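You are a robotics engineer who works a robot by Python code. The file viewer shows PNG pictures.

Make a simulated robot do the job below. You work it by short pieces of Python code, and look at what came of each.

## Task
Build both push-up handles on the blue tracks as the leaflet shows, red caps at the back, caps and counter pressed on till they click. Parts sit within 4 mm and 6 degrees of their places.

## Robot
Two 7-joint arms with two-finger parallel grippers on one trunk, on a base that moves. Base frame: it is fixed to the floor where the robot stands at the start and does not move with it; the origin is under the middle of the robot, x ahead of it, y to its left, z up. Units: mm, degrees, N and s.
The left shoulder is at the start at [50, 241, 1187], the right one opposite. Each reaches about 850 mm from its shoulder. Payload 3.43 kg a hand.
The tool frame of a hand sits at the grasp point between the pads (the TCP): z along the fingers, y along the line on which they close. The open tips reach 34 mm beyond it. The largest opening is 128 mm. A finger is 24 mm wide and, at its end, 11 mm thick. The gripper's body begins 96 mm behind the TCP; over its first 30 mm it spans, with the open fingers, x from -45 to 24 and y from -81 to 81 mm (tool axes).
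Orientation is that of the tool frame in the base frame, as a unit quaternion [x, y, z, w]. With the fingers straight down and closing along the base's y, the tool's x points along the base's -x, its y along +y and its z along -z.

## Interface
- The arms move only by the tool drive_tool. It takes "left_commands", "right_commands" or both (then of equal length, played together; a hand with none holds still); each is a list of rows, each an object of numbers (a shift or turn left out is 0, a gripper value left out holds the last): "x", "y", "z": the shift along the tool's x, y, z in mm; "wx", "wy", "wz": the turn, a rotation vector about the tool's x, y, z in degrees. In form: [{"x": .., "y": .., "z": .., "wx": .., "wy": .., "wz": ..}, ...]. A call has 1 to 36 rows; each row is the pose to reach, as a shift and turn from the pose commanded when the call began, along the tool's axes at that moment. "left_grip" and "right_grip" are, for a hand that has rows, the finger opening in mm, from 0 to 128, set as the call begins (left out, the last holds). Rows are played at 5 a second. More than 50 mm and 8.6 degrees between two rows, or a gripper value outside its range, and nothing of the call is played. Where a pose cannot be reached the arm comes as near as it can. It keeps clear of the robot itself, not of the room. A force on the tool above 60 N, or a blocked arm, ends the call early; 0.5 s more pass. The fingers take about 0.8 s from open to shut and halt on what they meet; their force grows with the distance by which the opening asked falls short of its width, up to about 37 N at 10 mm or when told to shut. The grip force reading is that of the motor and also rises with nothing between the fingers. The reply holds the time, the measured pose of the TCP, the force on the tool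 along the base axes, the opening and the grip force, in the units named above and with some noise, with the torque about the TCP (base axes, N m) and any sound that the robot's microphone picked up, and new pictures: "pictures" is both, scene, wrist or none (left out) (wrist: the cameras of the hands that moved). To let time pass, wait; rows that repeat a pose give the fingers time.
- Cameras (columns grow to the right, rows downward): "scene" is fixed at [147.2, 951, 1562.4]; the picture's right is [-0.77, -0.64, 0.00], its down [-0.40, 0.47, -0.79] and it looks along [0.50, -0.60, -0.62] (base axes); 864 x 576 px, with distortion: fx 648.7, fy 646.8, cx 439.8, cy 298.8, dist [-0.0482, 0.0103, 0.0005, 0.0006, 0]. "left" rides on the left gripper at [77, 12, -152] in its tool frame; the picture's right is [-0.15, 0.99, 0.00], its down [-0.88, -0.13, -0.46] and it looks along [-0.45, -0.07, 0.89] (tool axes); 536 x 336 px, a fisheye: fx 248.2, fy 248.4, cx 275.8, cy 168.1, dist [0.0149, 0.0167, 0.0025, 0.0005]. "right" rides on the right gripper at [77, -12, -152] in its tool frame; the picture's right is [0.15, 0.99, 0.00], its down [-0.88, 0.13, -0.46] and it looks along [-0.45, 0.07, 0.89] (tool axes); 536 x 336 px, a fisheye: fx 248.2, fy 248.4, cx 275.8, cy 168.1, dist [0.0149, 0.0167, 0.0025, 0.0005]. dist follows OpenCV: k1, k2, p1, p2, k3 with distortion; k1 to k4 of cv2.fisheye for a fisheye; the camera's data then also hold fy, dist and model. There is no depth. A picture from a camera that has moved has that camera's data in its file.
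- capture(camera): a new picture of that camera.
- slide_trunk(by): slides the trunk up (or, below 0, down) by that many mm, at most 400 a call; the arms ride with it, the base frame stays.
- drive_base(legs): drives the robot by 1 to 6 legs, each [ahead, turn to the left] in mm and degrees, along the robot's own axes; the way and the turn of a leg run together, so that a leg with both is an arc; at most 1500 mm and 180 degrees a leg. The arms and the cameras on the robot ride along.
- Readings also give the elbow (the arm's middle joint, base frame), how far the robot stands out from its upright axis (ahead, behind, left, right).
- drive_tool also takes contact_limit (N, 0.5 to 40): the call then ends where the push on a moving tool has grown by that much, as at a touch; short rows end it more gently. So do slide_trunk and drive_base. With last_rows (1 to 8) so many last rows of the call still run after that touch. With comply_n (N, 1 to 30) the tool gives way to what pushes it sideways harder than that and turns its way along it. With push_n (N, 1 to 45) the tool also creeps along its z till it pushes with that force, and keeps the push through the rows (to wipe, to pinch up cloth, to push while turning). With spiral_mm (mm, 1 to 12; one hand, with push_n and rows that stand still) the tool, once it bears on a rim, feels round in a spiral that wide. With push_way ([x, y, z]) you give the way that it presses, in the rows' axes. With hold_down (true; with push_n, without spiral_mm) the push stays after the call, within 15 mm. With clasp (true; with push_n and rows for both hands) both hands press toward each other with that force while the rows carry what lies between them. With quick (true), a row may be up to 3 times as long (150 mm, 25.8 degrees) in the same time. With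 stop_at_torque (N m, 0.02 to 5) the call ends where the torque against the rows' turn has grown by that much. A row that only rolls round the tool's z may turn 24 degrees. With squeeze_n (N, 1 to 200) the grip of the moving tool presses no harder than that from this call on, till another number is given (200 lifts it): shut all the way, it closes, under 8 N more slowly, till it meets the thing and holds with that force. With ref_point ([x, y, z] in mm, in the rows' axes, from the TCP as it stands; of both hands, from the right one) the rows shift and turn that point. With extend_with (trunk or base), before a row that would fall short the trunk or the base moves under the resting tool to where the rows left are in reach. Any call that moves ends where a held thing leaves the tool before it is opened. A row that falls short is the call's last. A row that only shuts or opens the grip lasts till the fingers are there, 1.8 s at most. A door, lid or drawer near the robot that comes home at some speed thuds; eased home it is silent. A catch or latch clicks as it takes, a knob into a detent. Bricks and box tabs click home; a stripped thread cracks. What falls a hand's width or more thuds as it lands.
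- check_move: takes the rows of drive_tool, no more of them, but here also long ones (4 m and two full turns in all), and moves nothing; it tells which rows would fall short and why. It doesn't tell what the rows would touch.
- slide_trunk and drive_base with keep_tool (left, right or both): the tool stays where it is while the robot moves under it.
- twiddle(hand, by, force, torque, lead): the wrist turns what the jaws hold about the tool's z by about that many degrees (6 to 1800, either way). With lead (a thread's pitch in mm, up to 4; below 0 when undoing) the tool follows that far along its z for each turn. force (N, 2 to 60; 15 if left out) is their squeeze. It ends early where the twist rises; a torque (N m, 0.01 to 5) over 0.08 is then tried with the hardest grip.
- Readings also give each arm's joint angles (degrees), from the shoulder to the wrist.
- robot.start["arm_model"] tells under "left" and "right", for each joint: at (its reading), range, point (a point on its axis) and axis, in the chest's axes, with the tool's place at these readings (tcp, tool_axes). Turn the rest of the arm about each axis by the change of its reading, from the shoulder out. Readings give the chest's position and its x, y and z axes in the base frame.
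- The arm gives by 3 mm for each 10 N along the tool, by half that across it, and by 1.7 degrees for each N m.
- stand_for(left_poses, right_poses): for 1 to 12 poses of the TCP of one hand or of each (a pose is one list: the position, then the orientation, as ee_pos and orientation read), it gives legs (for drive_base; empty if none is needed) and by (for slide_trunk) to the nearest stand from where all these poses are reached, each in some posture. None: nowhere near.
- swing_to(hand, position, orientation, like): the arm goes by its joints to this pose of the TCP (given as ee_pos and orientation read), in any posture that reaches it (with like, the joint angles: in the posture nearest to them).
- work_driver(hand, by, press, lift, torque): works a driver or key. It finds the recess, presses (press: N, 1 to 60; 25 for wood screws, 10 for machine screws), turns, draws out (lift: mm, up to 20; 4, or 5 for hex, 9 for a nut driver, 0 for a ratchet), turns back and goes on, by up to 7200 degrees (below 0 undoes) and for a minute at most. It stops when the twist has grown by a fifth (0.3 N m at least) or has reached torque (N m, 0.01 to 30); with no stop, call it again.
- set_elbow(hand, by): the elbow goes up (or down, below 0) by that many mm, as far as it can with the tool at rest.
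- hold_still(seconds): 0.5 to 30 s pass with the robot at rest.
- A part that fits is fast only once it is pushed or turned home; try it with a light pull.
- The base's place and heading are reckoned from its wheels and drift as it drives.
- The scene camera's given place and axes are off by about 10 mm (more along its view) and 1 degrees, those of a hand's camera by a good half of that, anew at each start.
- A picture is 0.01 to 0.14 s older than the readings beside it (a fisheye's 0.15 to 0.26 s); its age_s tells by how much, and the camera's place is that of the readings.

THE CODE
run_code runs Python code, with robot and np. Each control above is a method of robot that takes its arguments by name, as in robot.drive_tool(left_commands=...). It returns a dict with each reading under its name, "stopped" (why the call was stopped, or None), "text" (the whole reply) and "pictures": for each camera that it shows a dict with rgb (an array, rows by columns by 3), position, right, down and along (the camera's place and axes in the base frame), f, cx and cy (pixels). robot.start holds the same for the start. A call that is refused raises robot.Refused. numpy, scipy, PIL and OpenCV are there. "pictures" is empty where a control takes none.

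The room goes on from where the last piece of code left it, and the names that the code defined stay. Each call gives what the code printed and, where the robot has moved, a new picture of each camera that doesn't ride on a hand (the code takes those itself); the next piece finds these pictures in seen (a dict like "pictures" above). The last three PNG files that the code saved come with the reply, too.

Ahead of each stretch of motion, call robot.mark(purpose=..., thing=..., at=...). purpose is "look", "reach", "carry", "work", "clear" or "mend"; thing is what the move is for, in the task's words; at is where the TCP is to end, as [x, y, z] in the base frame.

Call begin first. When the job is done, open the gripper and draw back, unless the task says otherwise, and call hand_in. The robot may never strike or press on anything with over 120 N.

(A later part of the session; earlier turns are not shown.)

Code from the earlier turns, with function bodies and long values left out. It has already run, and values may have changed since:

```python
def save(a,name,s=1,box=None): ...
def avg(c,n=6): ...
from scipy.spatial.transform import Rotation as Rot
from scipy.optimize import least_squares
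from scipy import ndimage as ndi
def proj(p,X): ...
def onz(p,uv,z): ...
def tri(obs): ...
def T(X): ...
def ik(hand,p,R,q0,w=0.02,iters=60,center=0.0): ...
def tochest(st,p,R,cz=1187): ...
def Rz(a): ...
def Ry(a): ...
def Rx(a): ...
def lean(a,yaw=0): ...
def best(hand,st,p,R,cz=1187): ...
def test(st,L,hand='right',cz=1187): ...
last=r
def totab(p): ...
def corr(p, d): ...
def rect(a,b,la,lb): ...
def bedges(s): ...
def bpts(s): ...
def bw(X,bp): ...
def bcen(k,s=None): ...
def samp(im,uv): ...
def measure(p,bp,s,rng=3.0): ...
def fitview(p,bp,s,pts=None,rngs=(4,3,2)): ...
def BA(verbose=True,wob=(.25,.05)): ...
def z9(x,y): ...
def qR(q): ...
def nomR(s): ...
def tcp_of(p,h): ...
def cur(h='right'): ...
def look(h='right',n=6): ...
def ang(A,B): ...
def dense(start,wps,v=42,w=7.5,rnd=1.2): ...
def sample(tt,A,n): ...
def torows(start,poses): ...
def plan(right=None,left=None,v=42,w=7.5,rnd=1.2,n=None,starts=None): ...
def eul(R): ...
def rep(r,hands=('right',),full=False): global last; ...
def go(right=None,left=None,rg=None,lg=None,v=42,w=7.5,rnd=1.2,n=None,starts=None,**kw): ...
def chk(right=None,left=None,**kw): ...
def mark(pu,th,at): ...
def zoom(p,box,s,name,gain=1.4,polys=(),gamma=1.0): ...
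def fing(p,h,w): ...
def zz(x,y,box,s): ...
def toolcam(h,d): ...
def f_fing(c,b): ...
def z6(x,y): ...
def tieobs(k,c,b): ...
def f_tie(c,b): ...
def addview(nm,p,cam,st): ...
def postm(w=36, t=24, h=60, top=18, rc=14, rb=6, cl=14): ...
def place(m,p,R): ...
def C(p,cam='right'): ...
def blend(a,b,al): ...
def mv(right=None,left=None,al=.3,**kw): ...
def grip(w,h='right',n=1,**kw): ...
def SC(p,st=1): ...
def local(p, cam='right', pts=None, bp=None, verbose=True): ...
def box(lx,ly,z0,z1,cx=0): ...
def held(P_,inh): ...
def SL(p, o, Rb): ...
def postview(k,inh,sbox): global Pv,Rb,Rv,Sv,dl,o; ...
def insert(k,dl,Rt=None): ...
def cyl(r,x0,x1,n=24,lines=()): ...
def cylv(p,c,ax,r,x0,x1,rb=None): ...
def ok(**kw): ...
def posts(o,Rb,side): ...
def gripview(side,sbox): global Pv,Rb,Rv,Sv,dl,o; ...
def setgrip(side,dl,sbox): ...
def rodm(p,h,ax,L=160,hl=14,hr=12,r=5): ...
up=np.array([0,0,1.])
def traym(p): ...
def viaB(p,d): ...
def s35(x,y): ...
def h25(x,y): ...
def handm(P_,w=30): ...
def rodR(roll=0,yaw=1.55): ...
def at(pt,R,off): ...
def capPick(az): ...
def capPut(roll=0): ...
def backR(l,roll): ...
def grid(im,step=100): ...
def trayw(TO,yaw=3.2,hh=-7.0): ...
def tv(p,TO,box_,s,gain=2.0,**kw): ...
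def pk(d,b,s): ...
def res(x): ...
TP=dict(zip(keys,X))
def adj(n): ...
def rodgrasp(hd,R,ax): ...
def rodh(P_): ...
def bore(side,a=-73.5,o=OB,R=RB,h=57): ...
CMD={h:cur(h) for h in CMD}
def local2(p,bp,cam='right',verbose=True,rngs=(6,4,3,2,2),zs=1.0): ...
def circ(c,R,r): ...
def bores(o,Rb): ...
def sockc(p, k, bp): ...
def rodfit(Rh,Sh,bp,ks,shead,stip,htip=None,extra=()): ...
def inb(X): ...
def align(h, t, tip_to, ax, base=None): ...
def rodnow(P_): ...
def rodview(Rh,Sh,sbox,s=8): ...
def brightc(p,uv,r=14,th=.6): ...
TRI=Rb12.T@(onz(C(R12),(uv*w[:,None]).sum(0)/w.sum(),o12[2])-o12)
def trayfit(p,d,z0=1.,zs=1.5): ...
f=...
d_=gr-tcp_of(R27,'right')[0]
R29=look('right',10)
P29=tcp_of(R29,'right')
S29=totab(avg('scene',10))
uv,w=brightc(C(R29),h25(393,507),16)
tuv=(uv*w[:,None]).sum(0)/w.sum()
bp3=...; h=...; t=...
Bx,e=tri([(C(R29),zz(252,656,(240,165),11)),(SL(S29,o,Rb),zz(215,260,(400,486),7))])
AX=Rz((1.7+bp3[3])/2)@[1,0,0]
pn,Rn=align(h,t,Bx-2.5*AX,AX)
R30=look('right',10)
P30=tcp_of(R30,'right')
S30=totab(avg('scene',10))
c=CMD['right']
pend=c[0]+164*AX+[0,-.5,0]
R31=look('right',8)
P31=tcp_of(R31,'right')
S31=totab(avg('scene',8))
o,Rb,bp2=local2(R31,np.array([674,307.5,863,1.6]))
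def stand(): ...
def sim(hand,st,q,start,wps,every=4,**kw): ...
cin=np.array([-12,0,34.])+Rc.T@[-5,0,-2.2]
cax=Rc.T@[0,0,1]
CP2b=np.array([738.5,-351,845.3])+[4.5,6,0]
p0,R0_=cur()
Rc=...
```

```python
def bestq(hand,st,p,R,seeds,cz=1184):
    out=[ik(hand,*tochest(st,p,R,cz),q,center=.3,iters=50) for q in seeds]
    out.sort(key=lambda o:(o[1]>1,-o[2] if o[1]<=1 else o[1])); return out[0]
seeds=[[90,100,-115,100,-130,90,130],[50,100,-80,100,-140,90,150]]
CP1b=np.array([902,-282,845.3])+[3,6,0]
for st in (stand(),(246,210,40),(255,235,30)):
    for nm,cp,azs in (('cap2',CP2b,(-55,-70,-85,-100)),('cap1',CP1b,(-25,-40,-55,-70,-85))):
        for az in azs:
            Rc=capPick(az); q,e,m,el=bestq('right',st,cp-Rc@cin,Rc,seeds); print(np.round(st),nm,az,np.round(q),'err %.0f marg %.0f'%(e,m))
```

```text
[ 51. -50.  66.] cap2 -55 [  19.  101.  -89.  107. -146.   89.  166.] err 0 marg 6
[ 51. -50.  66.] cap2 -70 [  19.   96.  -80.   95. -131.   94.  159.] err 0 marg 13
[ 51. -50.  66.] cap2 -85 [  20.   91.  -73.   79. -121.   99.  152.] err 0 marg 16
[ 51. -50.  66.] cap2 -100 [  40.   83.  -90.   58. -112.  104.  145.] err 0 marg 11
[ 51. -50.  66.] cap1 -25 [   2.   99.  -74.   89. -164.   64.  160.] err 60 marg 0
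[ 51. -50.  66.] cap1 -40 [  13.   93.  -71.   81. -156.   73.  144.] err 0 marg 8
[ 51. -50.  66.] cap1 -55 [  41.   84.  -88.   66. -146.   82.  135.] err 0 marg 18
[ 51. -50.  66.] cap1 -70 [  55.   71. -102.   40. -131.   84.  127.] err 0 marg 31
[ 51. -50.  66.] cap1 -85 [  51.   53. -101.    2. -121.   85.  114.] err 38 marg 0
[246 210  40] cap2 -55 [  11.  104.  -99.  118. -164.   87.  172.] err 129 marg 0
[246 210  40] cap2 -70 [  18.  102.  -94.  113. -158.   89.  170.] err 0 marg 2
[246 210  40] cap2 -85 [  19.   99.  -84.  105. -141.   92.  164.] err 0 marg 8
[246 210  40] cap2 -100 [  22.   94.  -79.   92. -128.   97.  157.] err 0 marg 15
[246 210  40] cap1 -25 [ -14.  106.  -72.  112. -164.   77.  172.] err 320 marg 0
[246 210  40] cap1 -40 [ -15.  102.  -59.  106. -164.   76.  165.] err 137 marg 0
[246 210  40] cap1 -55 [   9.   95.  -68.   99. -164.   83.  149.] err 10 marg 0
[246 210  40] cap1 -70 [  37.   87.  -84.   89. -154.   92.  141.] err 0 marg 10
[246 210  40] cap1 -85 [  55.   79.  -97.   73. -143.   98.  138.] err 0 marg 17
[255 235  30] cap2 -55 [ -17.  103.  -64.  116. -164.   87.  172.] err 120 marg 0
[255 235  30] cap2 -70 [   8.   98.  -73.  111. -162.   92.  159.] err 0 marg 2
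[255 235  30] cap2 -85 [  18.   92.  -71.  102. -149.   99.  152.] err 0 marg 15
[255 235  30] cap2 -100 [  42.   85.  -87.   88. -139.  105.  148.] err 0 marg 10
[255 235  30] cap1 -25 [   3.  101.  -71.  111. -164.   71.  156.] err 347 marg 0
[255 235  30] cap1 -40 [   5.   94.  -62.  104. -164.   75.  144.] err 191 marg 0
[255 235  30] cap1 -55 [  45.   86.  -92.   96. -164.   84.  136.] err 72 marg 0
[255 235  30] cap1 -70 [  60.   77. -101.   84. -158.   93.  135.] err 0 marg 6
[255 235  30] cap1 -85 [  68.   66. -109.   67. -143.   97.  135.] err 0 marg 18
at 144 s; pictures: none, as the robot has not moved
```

```python
def redness(p): 
    a=p['rgb']; return (a[...,0]-np.maximum(a[...,1],a[...,2]))/(a[...,0]+25)
def capsil(p,c,ax,r=12,hgt=18,ch=2):
    ax=np.asarray(ax,float); e1=np.cross(ax,[.3,.9,.1]); e1/=np.linalg.norm(e1); e2=np.cross(ax,e1); a=np.linspace(0,2*np.pi,72,endpoint=False); ring=np.outer(np.cos(a),e1)+np.outer(np.sin(a),e2)
    return proj(p,np.r_[c+ring*r,c+ax*(hgt-ch)+ring*r,c+ax*hgt+ring*(r-ch)])
DIRS=np.c_[np.cos(np.arange(16)*np.pi/8),np.sin(np.arange(16)*np.pi/8)]
def capmeas(p,c,ax=(0,0,1),th=.16):
    u=capsil(p,c,ax); u0=np.floor(u.min(0)-9); u1=np.ceil(u.max(0)+9); xs=np.arange(u0[0],u1[0],.2); ys=np.arange(u0[1],u1[1],.2); G=np.stack(np.meshgrid(xs,ys),-1)
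    m=samp(redness(p),G)>th; l,n=ndi.label(m); k=np.argmax(np.bincount(l.ravel())[1:])+1; return (G[l==k]@DIRS.T).max(0)
def capfit(views,c0,free=True):
    ms=[capmeas(p,c0) for p in views]
    f=lambda x:np.r_[np.concatenate([(capsil(p,x[:3],(0,0,1),x[3],x[4])@DIRS.T).max(0)+x[5]-m for p,m in zip(views,ms)]),(x[5])*2]
    so=least_squares(f,np.r_[c0,12,18,0],loss='soft_l1',f_scale=.5); print(so.x,'%.2f'%np.std(so.fun)); return so.x
c1=capfit([adj('R18'),adj('R2'),adj('R15'),adj('R8'),adj('S')],np.array([902,-282,845.3]))
c2=capfit([adj('R18'),adj('R15'),dict(adj('S'),rgb=S31['rgb'])],np.array([738.5,-351,845.3]))
print('rack front at cap',TP['rFL'][0]+np.tan(np.radians(3.1))*(TP['rFL'][1]-c1[1]))
AL=70
Rc=capPick(0); cin=np.array([-12,0,34.])+Rc.T@[-4,0,-2.2]; cax=Rc.T@[0,0,1]
az=-66; Rc=capPick(az); CP1b=f(c1[:3]); gc=CP1b-Rc@cin; print(CP1b,gc)
wp=[(p0+[-25,-8,40],R0_),([610,260,1030],lean(10,-80)),([740,10,1020],lean(-25,-165)),(gc+[-15,30,80],lean(-62,-180+az+4)),(gc+[0,0,22]-10*Rc[:,2],Rc)]
chk(right=wp,w=8.4); sim('right',stand(),last['right_joint angles'],(p0,R0_),wp,w=8.4)
```

```text
[ 901.82 -282.43  847.15   12.03   17.84    0.02] 0.44
[ 739.3  -352.4   847.14   11.8    17.96   -0.07] 0.38
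rack front at cap 933.3846184766848
[ 905.73 -275.75  847.09] [ 896.03 -253.97  872.19]
rows [35] right hand would fall short: row 27, 28, 29, 30, 31, 32, 33, 34, 35 (row 27: joint 7 at its end (1 is at the shoulder); short by 10.0 mm and 122.0 degrees; another posture of the arm reaches the last pose; with extend_with the robot looks for a place from which the rows are in reach)
0 [ 101.   21. -119.   68. -108.   72.  -58.] err 0 marg 28 [ 498.  123. 1234.]
4 [ 105.   28. -113.   72.  -99.   86.  -43.] err 0 marg 29 [ 521.   95. 1254.]
8 [ 107.   39. -109.   72.  -87.   96.  -25.] err 0 marg 19 [ 554.   47. 1256.]
12 [ 111.   56. -108.   81.  -81.   98.   -2.] err 0 marg 17 [ 589.  -40. 1250.]
16 [ 116.   80. -107.  100.  -93.   95.   25.] err 0 marg 20 [ 595. -164. 1214.]
20 [ 115.  100. -101.  112. -107.   93.   47.] err 0 marg 22 [ 560. -258. 1168.]
24 [ 108.  109. -100.  115. -125.   92.   69.] err 0 marg 23 [ 532. -298. 1158.]
28 [  98.  105. -106.  103. -141.   95.   96.] err 0 marg 20 [ 543. -285. 1173.]
32 [  87.   90. -115.   72. -139.   92.  121.] err 0 marg 23 [ 580. -217. 1178.]
34 [  75.   80. -120.   57. -131.   86.  130.] err 0 marg 27 [ 594. -165. 1158.]
at 144 s; pictures: scene
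```

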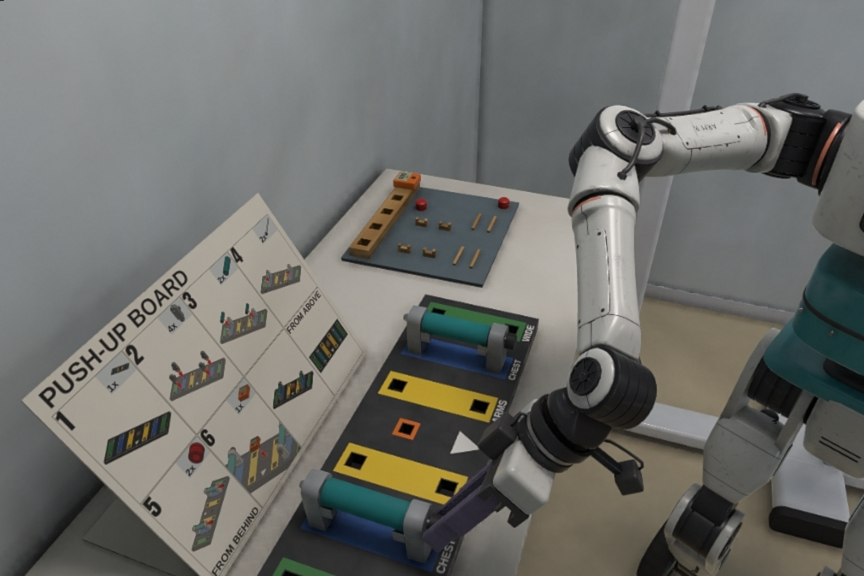

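```python
def torows(start,poses):
    o=[]; prev=np.zeros(3)
    for p,R in poses:
        d=start[1].T@(p-start[0]); w=np.degrees(Rot.from_matrix(start[1].T@R).as_rotvec()); n=np.linalg.norm(w)
        if n>1e-6:
            w2=w*(n-360)/n
            if np.linalg.norm(w2-prev)<np.linalg.norm(w-prev): w=w2
        prev=w; o.append(dict(zip(['x','y','z','wx','wy','wz'],map(float,np.r_[d,w]))))
    return o
def steps(a):
    for k,rows in a.items():
        A=np.array([[0]*6]+[list(x.values()) for x in rows]); d=np.diff(A,axis=0); print(k,len(rows),np.linalg.norm(d[:,:3],axis=1).max(),np.round(np.linalg.norm(d[:,3:],axis=1),1))
CP1b=f([901.8,-282.4,845.5]); gc=CP1b-Rc@cin
wp=[(p0+[-25,-8,40],Rz(-6)@R0_),([610,260,1030],lean(12,-80)),([740,10,1020],lean(-25,-165)),(gc+[-15,30,80],lean(-62,-180+az+12)),(gc+[0,0,22]-10*Rc[:,2],Rc)]
chk(right=wp,w=8.2); steps(plan(right=wp,w=8.2))
```

```text
rows [35] every row is in reach
right_commands 35 29.360512653842964 [ 2.1  4.6  7.5  8.   8.   8.   8.   8.   8.   8.   8.   7.7  8.3  8.4  8.4  8.4  8.4  8.5  8.5  8.5  8.6  8.7  8.8 10.2 10.7 10.9 11.1 11.4 11.7
 12.  12.3 12.7 13.7 11.8  6. ]
at 144 s; pictures: scene
```

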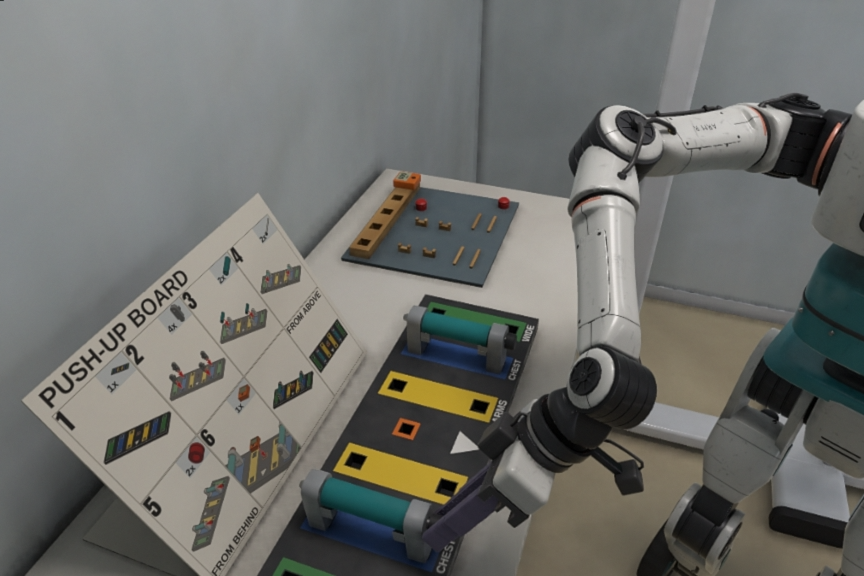

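```python
mark('clear','second rod',p0+[-25,-10,40])
r=grip(33)
CMD['right']=blend(CMD['right'],cur(),.5)
wp[0]=(p0+[-25,-10,40],Rz(-4)@R0_)
mark('reach','first red cap',gc)
try:
    r=mv(right=wp,w=8.2)
except robot.Refused as e:
    print('refused',e)
    r=mv(right=wp[:2],w=8.2); r=mv(right=wp[2:],w=8.2)
R32=look('right',10); p=C(R32); S32=totab(avg('scene',8))
def capm(p,c,ax,hgt=19.5): return cylv(p,c,ax,12,0,hgt)
zoom(p,(140,0,440,220),4.5,'a.png',1.7,capm(p,CP1b,up)+[f(X)[None] for X in TP.values()],gamma=.8)
zoom(S32,(280,455,480,565),6,'b.png',1.3)
```

```text
> right joints allow a turn about the tool's z of: [240.0, -110.0]
right t 144.6 p [568.51 459.36 941.54] ypr [-8.01 31.15 17.64] F [-4.3  -0.17  0.7 ] M [ 0.03  0.12 -0.02] w 32.8 0.1 q [ 100.   21. -120.   66. -108.   70.  -59.] cz 1184.2
  > right joints allow a turn about the tool's z of: [40.0, -300.0]
right t 152.1 p [ 896.27 -244.41  899.07] ypr [113.96 -70.04  -0.44] F [-0.3   0.64 -0.5 ] M [ 0.01 -0.    0.  ] w 32.8 0.1 q [  78.   79. -124.   56. -131.   85.  129.] cz 1182.7
   off [4.09 0.94 3.11] 0.41 None
at 152 s; pictures: scene, a.png, b.png
```

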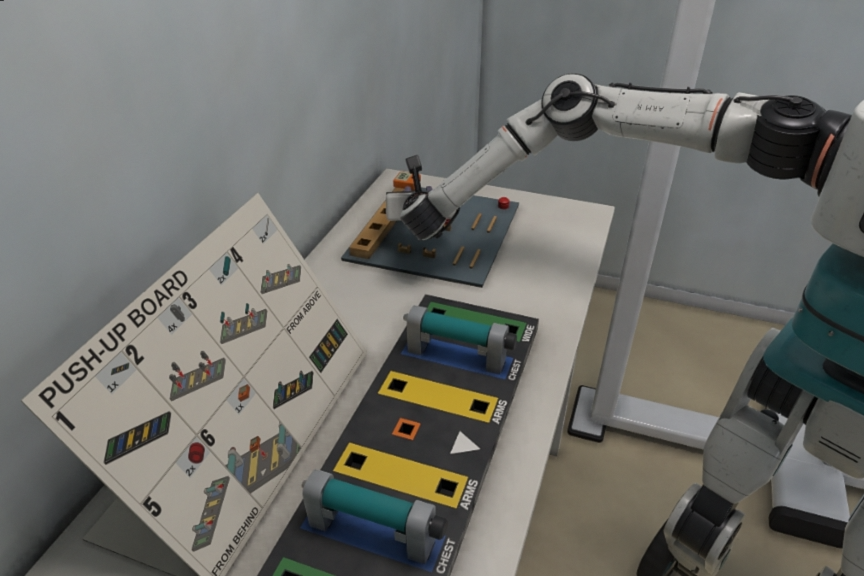

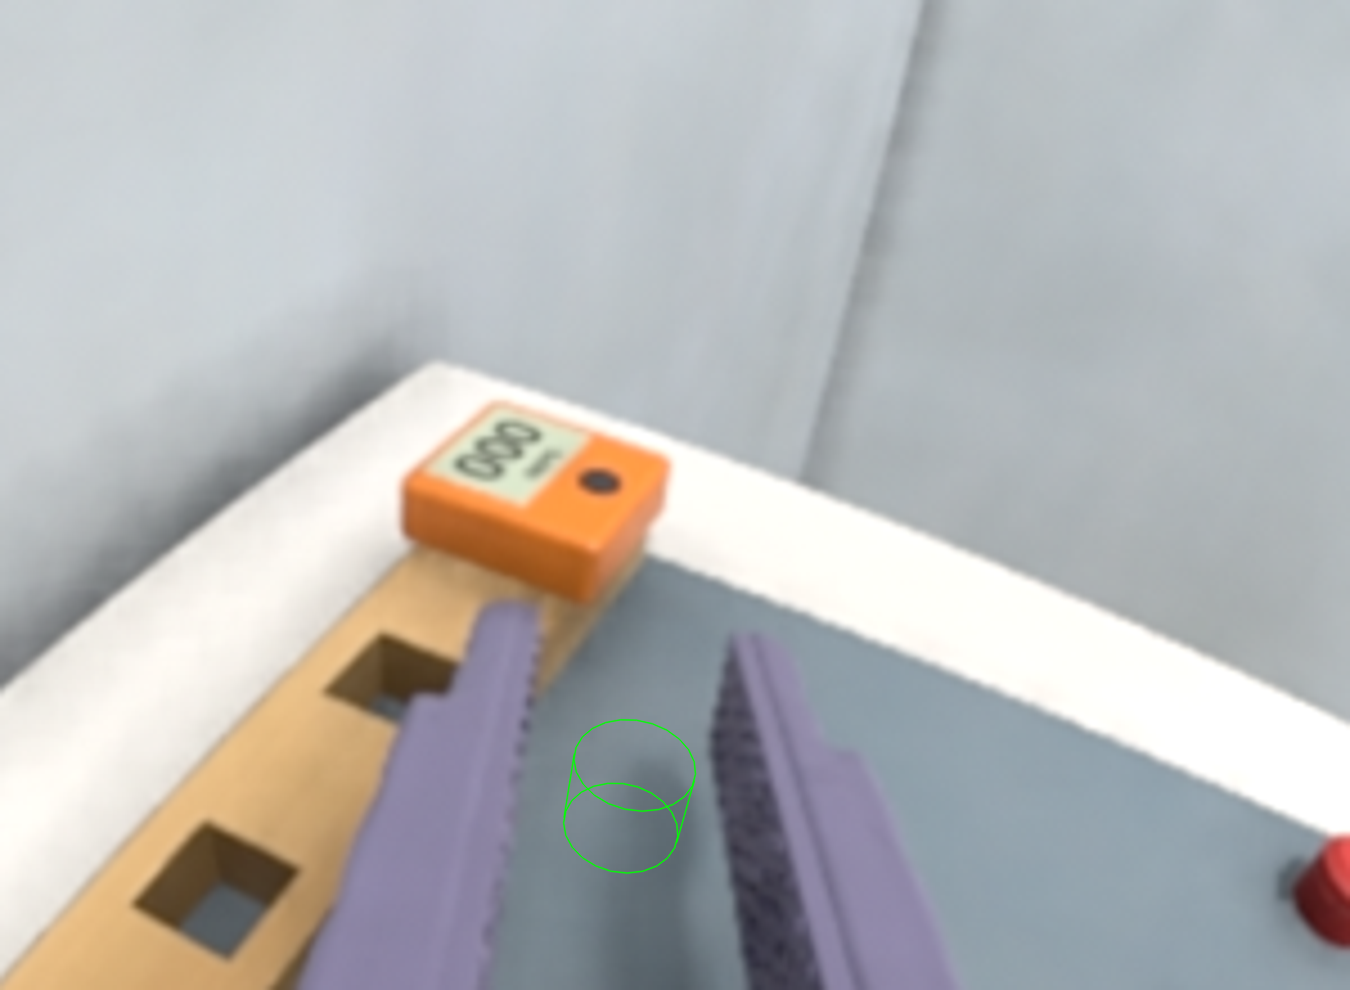

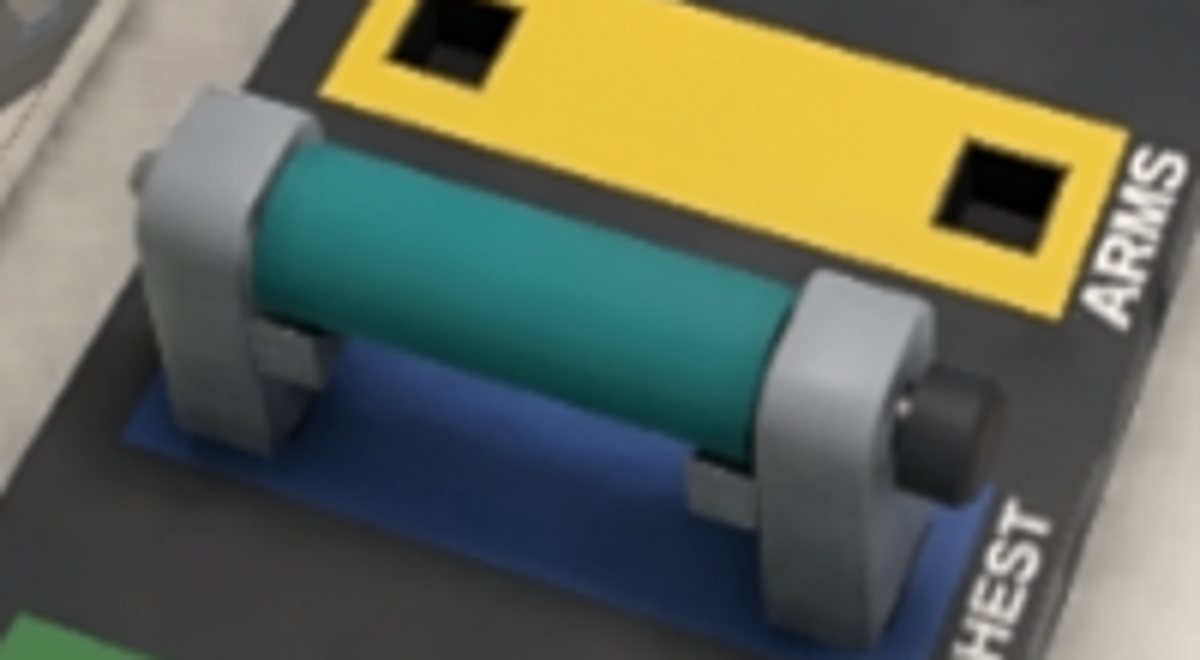

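```python
print(r['text'])
zoom(R32,(0,0,536,336),2.8,'a.png',1.3)
save(np.vstack([zoom(S32,(340,150,540,295),5,None,1.4),zoom(S31,(340,150,540,295),5,None,1.4)]),'b.png')
```

```text
clock: 152.1
left_ee_pos: [-380.3, 389.6, 1000.2]
left_orientation: [-0.652, 0.713, 0.175, 0.19]
left_contact_force: [-0.2, 0.1, -0.4]
left_ft_torque: [-0.02, 0.02, -0.02]
left_width: 127.9
left_gripper_force: 0.1
left_joint angles: [106.4, 108.6, -98.5, 124.6, 81.2, -70.0, 16.7]
left_elbow: [-476.6, -11.7, 1157.3]
right_ee_pos: [926.1, 68.0, 899.1]
right_orientation: [0.751, -0.323, 0.53, 0.225]
right_contact_force: [-0.5, 0.5, -0.5]
right_ft_torque: [0.01, 0.0, 0.0]
right_width: 32.8
right_gripper_force: 0.1
right_joint angles: [78.4, 79.2, -124.5, 56.5, -130.9, 85.2, 129.4]
right_elbow: [615.3, 46.0, 1157.1]
right joints allow a turn about the tool's z of: [40.0, -300.0]
trunk travel left (down, up): [-356.0, 45.0]
robot x, y, heading: [64.0, -33.1, 85.7]
stands out: [410.0, 280.0, 598.0, 896.0]
chest position: [64.3, -30.6, 1182.7]
chest axes: [[0.0819, 0.9966, 0.0001], [-0.9966, 0.0819, -0.0001], [-0.0001, -0.0001, 1.0]]
at 152 s; pictures: a.png, b.png
```

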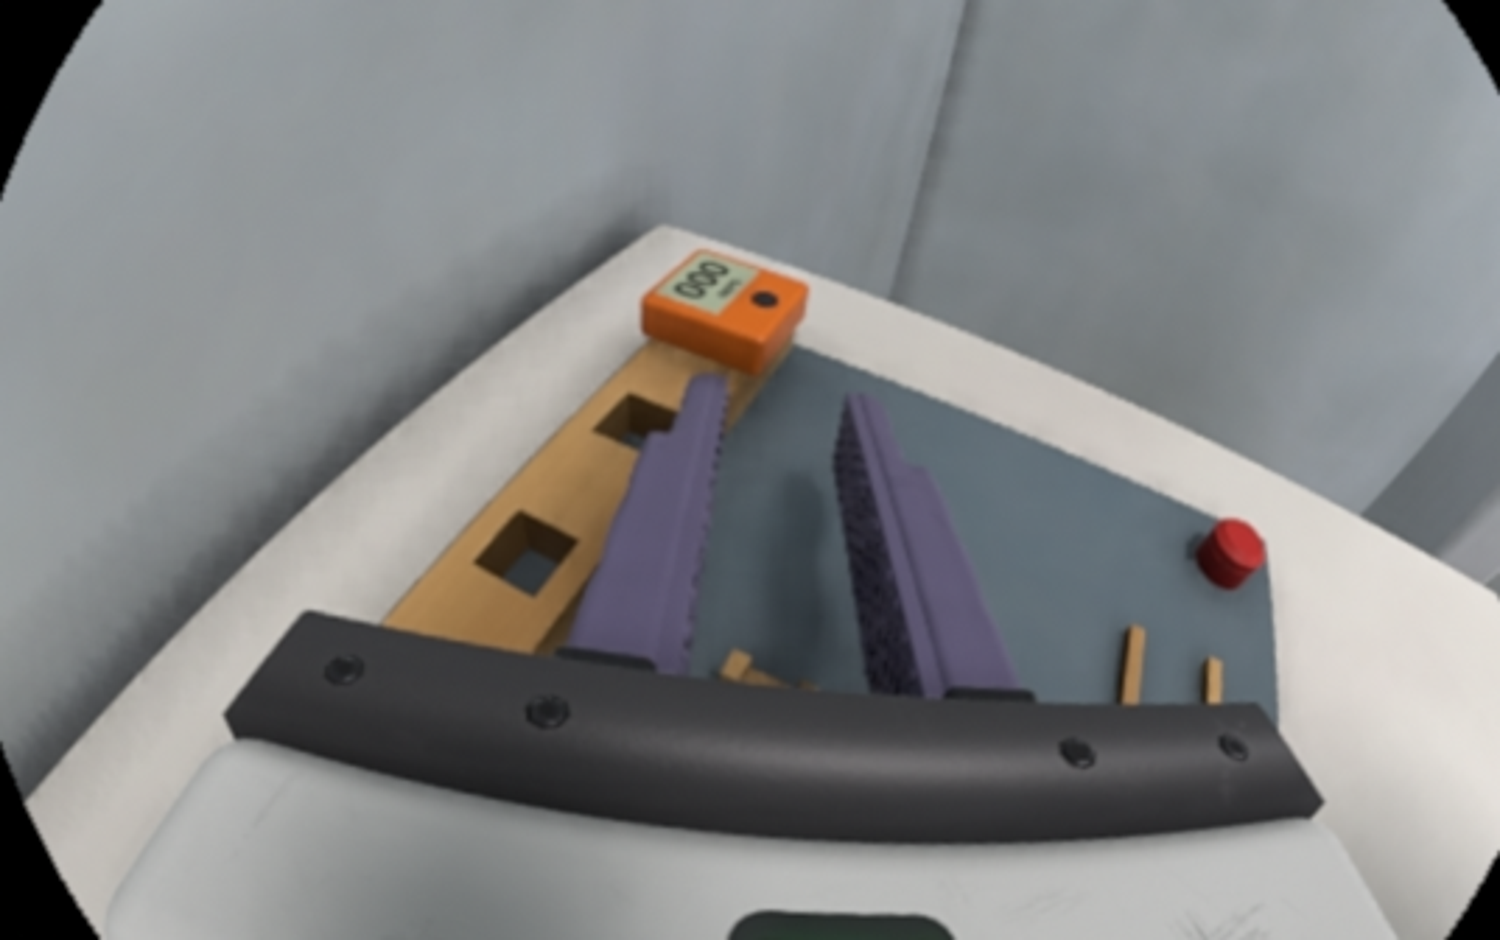

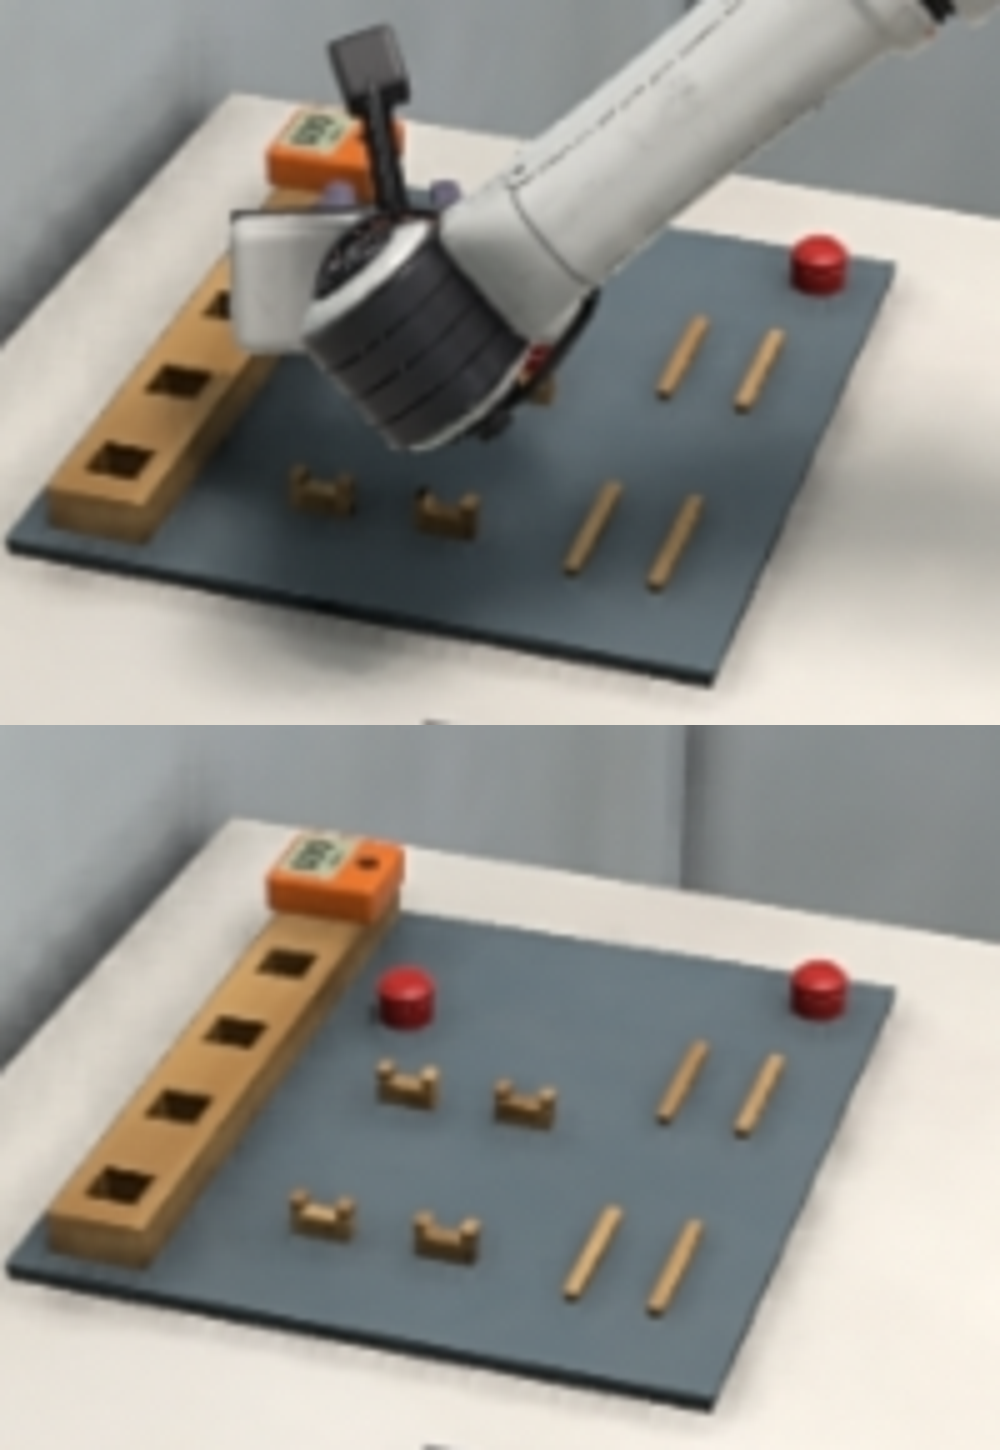

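```python
cn=f(onz(adj('S'),zz(533,358,(340,150),5),857)); print(cn)
CMD['right']=blend(CMD['right'],cur(),.7)
hp=np.r_[cn[:2],845.5]-Rc@cin+[0,0,50]-12*Rc[:,2]; print(hp)
mark('mend','first red cap, knocked aside',hp)
r=mv(right=[(CMD['right'][0]+[-5,5,25],Rc),(hp,Rc)],v=16)
R33=look('right',10); p=C(R33); S33=totab(avg('scene',10))
zoom(p,(140,90,440,270),5,'a.png',1.7,gamma=.8)
zoom(S33,(380,170,520,280),9,'b.png',1.5)
```

```text
[ 830.4  -227.61  857.09]
[ 816.11 -195.53  924.71]
  > right joints allow a turn about the tool's z of: [30.0, -310.0]
right t 154.4 p [ 816.25 -195.56  925.2 ] ypr [113.29 -70.06  -0.69] F [0.27 1.07 0.9 ] M [-0.02 -0.    0.02] w 32.8 0.1 q [  85.   87. -119.   83. -138.  106.  136.] cz 1182.7
   off [ 0.13 -0.04  0.49] 0.25 None
at 154 s; pictures: scene, a.png, b.png
```

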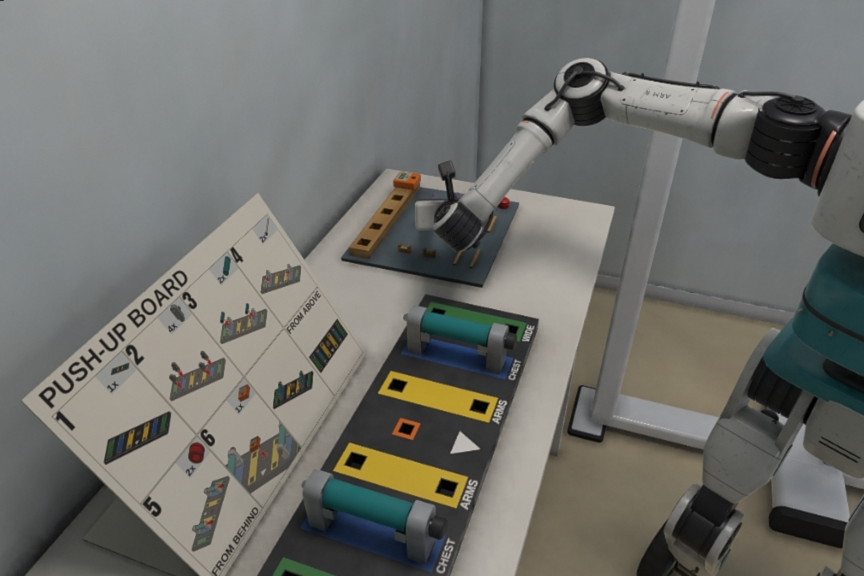

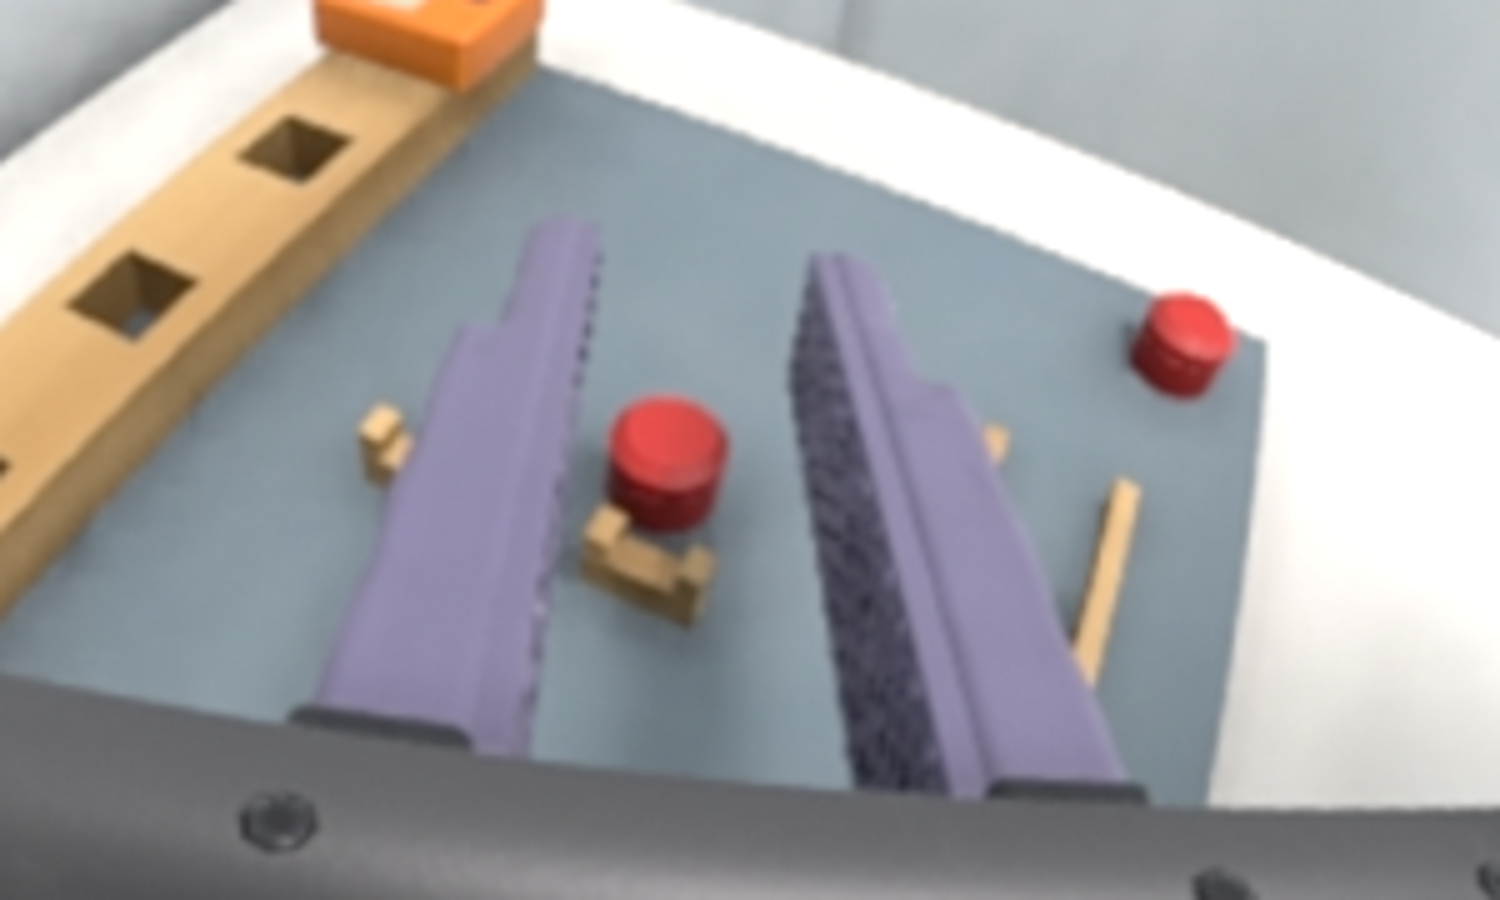

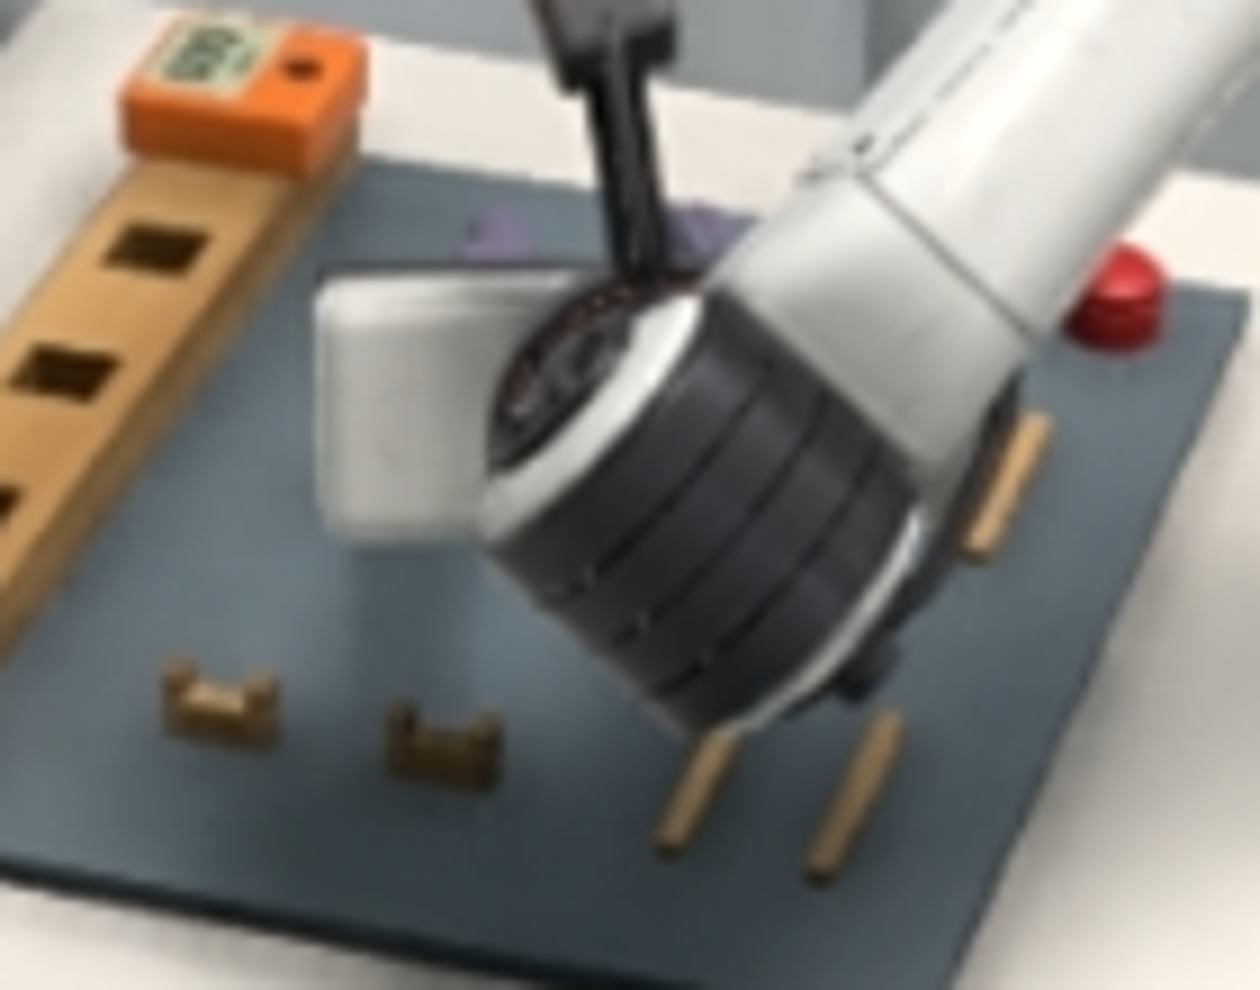

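```python
e_u=Rz(3.1)@[1,0,0]; e_v=Rz(3.1)@[0,1,0]
for i in (2,3):
    for k in ('FL','BL','BR','FR'): TP['s%d%s'%(i,k)]=TP['s'+k]-60*i*e_v
TP['hG']=TP['hC']-50*e_u; TP['hH']=TP['hD']-50*e_u; TP['c2']=np.array([739.3,-352.4,856.])
f=trayfit(p,pk(dict(hH=(607,526),hG=(697,563),s2FL=(133,340),s2BL=(66,304),s2BR=(131,251),s2FR=(199,284),s3FL=(301,185),s3BL=(237,156),s3BR=(291,115),s3FR=(354,141),c2=(1183,345)),(140,90),5),z0=0)
def capfit1(p,c0):
    m=capmeas(p,c0); so=least_squares(lambda x:(capsil(p,np.r_[x[:2],c0[2]],(0,0,1),12,17.9)@DIRS.T).max(0)+x[2]-m,np.r_[c0[:2],0],loss='soft_l1',f_scale=.3); print(so.x,np.round(so.fun,1)); return np.r_[so.x[:2],c0[2]]
def redness(p): 
    a=p['rgb']; return (a[...,0]-1.45*np.maximum(a[...,1],a[...,2]))/(a[...,0]+25)+.14
c0=onz(p,zz(668,463,(140,90),5),f([825,-244,856])[2]); c0[2]=f([825,-244,847.1])[2]
cn=capfit1(p,c0); print(cn,'holder',f(TP['hG'])-cn,f(TP['hH'])-cn)
hm=place(box(25,8,-16,0),(f(TP['hG'])+f(TP['hH']))/2,Rz(3.4))
zoom(p,(230,150,320,230),11,'a.png',1.6,capm(p,cn-[0,0,1.7],up)+hm,gamma=.8)
```

```text
tray [0.04 7.03 0.69 0.08 0.02 0.14] +- [0.81 0.7  0.74 0.17 0.15 0.13] 1.01
[ 834.12 -237.82   -0.49] [ 0.2  0.2 -0.  -0.2 -0.1 -0.6  0.1  0.3  0.8 -0.2  0.  -0.1 -0.1 -0.1  0.   0.1]
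[ 834.12 -237.82  847.57] holder [-17.87  23.42  14.23] [ 1.09 24.14 13.92]
at 154 s; pictures: a.png
```

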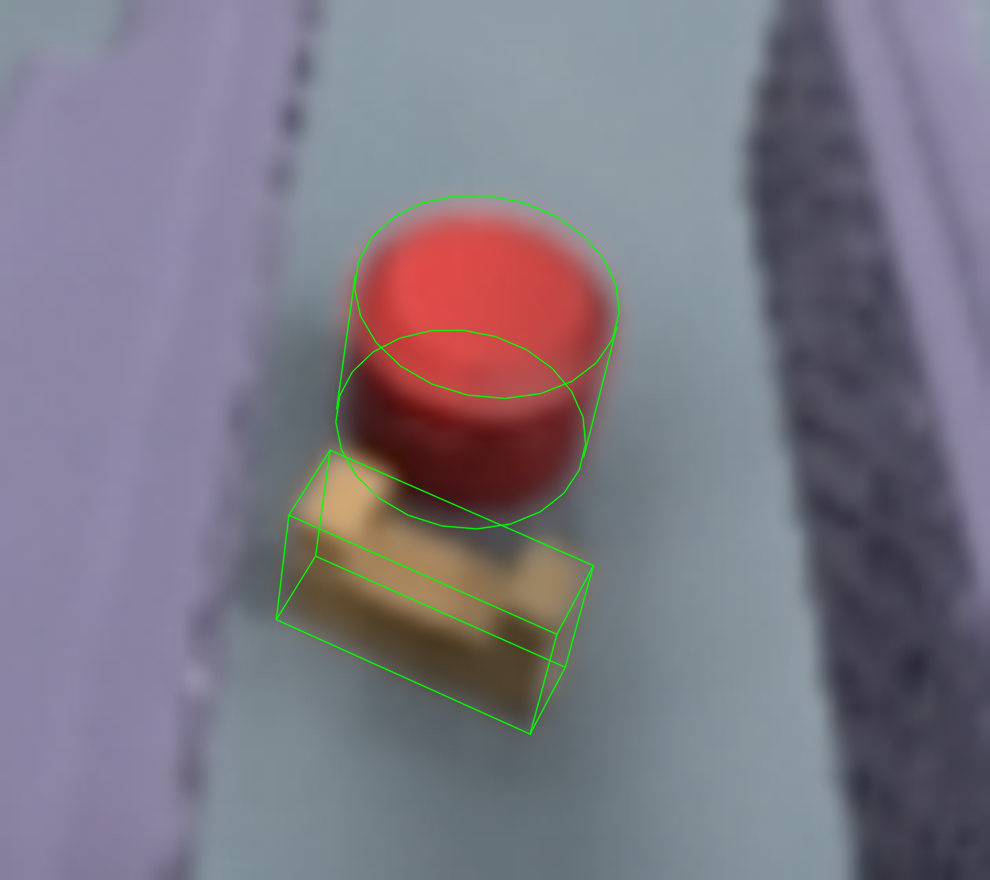

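```python
AL=55; Rc=capPick(0); cin=np.array([-12,0,34.])+Rc.T@[-3,0,-2.0]; cax=Rc.T@[0,0,1]
Rc=capPick(-70); cb=np.r_[cn[:2],847.0]; gc=cb-Rc@cin; print(gc,cin)
e0=(CMD['right'][0]-tcp_of(R33,'right')[0])*.6
mark('reach','first red cap',gc)
r=mv(right=[(gc+e0+[0,0,22],Rc)],v=9,w=4)
R34=look('right',10); p=C(R34); cn2=capfit1(p,cn); print(cn2-cn)
assert np.linalg.norm(cn2-cn)<3.5
gc2=np.r_[cn2[:2],847.0]-Rc@cin; d_=gc2-tcp_of(R34,'right')[0]; print(d_)
r=mv(right=[(CMD['right'][0]+d_*[1,1,.15],Rc),(CMD['right'][0]+d_,Rc)],v=4,rnd=.5,contact_limit=3,al=0)
R35=look('right',10); p=C(R35); P35=tcp_of(R35,'right')
zoom(p,(220,110,340,210),9,'a.png',1.6,capm(p,P35[0]+P35[1]@cin,P35[1]@cax,18),gamma=.8)
```

```text
[ 827.97 -220.94  878.33] [-15.36   0.    32.69]
  > right joints allow a turn about the tool's z of: [40.0, -300.0]
right t 155.9 p [ 828.65 -222.5   900.83] ypr [110.25 -55.04   0.11] F [ 0.04  0.41 -0.2 ] M [-0.02  0.02  0.01] w 32.8 0.0 q [  86.   93. -115.   79. -129.   95.  130.] cz 1182.7
   off [ 0.74 -1.58  0.71] 0.18 None
[ 836.93 -240.43   -0.55] [-0.  -0.2 -0.2 -0.1 -0.1  0.2  0.9  1.6 -0.6 -0.7 -0.1 -0.   0.1  0.2  0.1  0.1]
[ 2.81 -2.6   0.  ]
Traceback (most recent call last):
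  File "code69", line 8, in <module>
    assert np.linalg.norm(cn2-cn)<3.5
           ^^^^^^^^^^^^^^^^^^^^^^^^^^
AssertionError
at 156 s; pictures: scene
```

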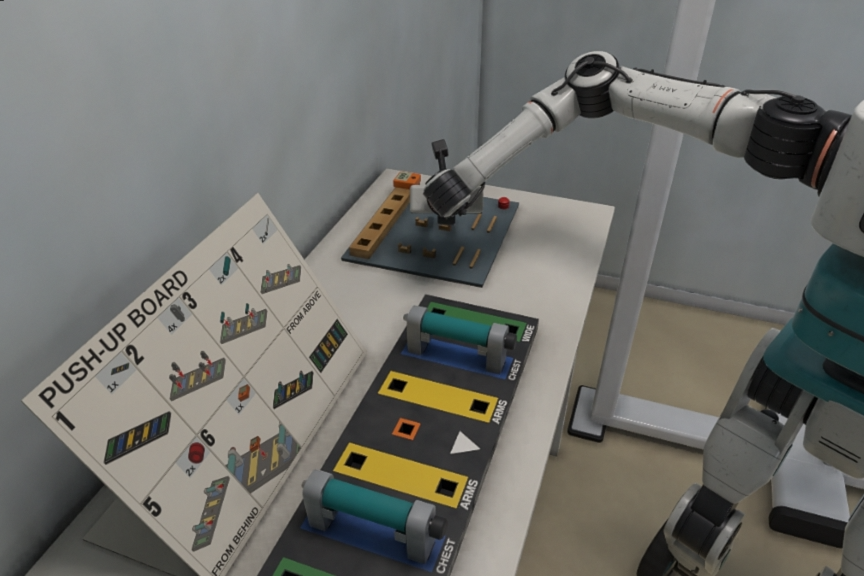

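```python
zoom(p,(110,40,450,220),4.5,'a.png',1.6,capm(p,cn2,up,18)+[f(X)[None] for X in TP.values()],gamma=.8)
zoom(p,(230,130,320,210),11,'b.png',1.6,capm(p,cn2,up,18)+hm,gamma=.8)
```

```text
at 156 s; pictures: a.png, b.png
```

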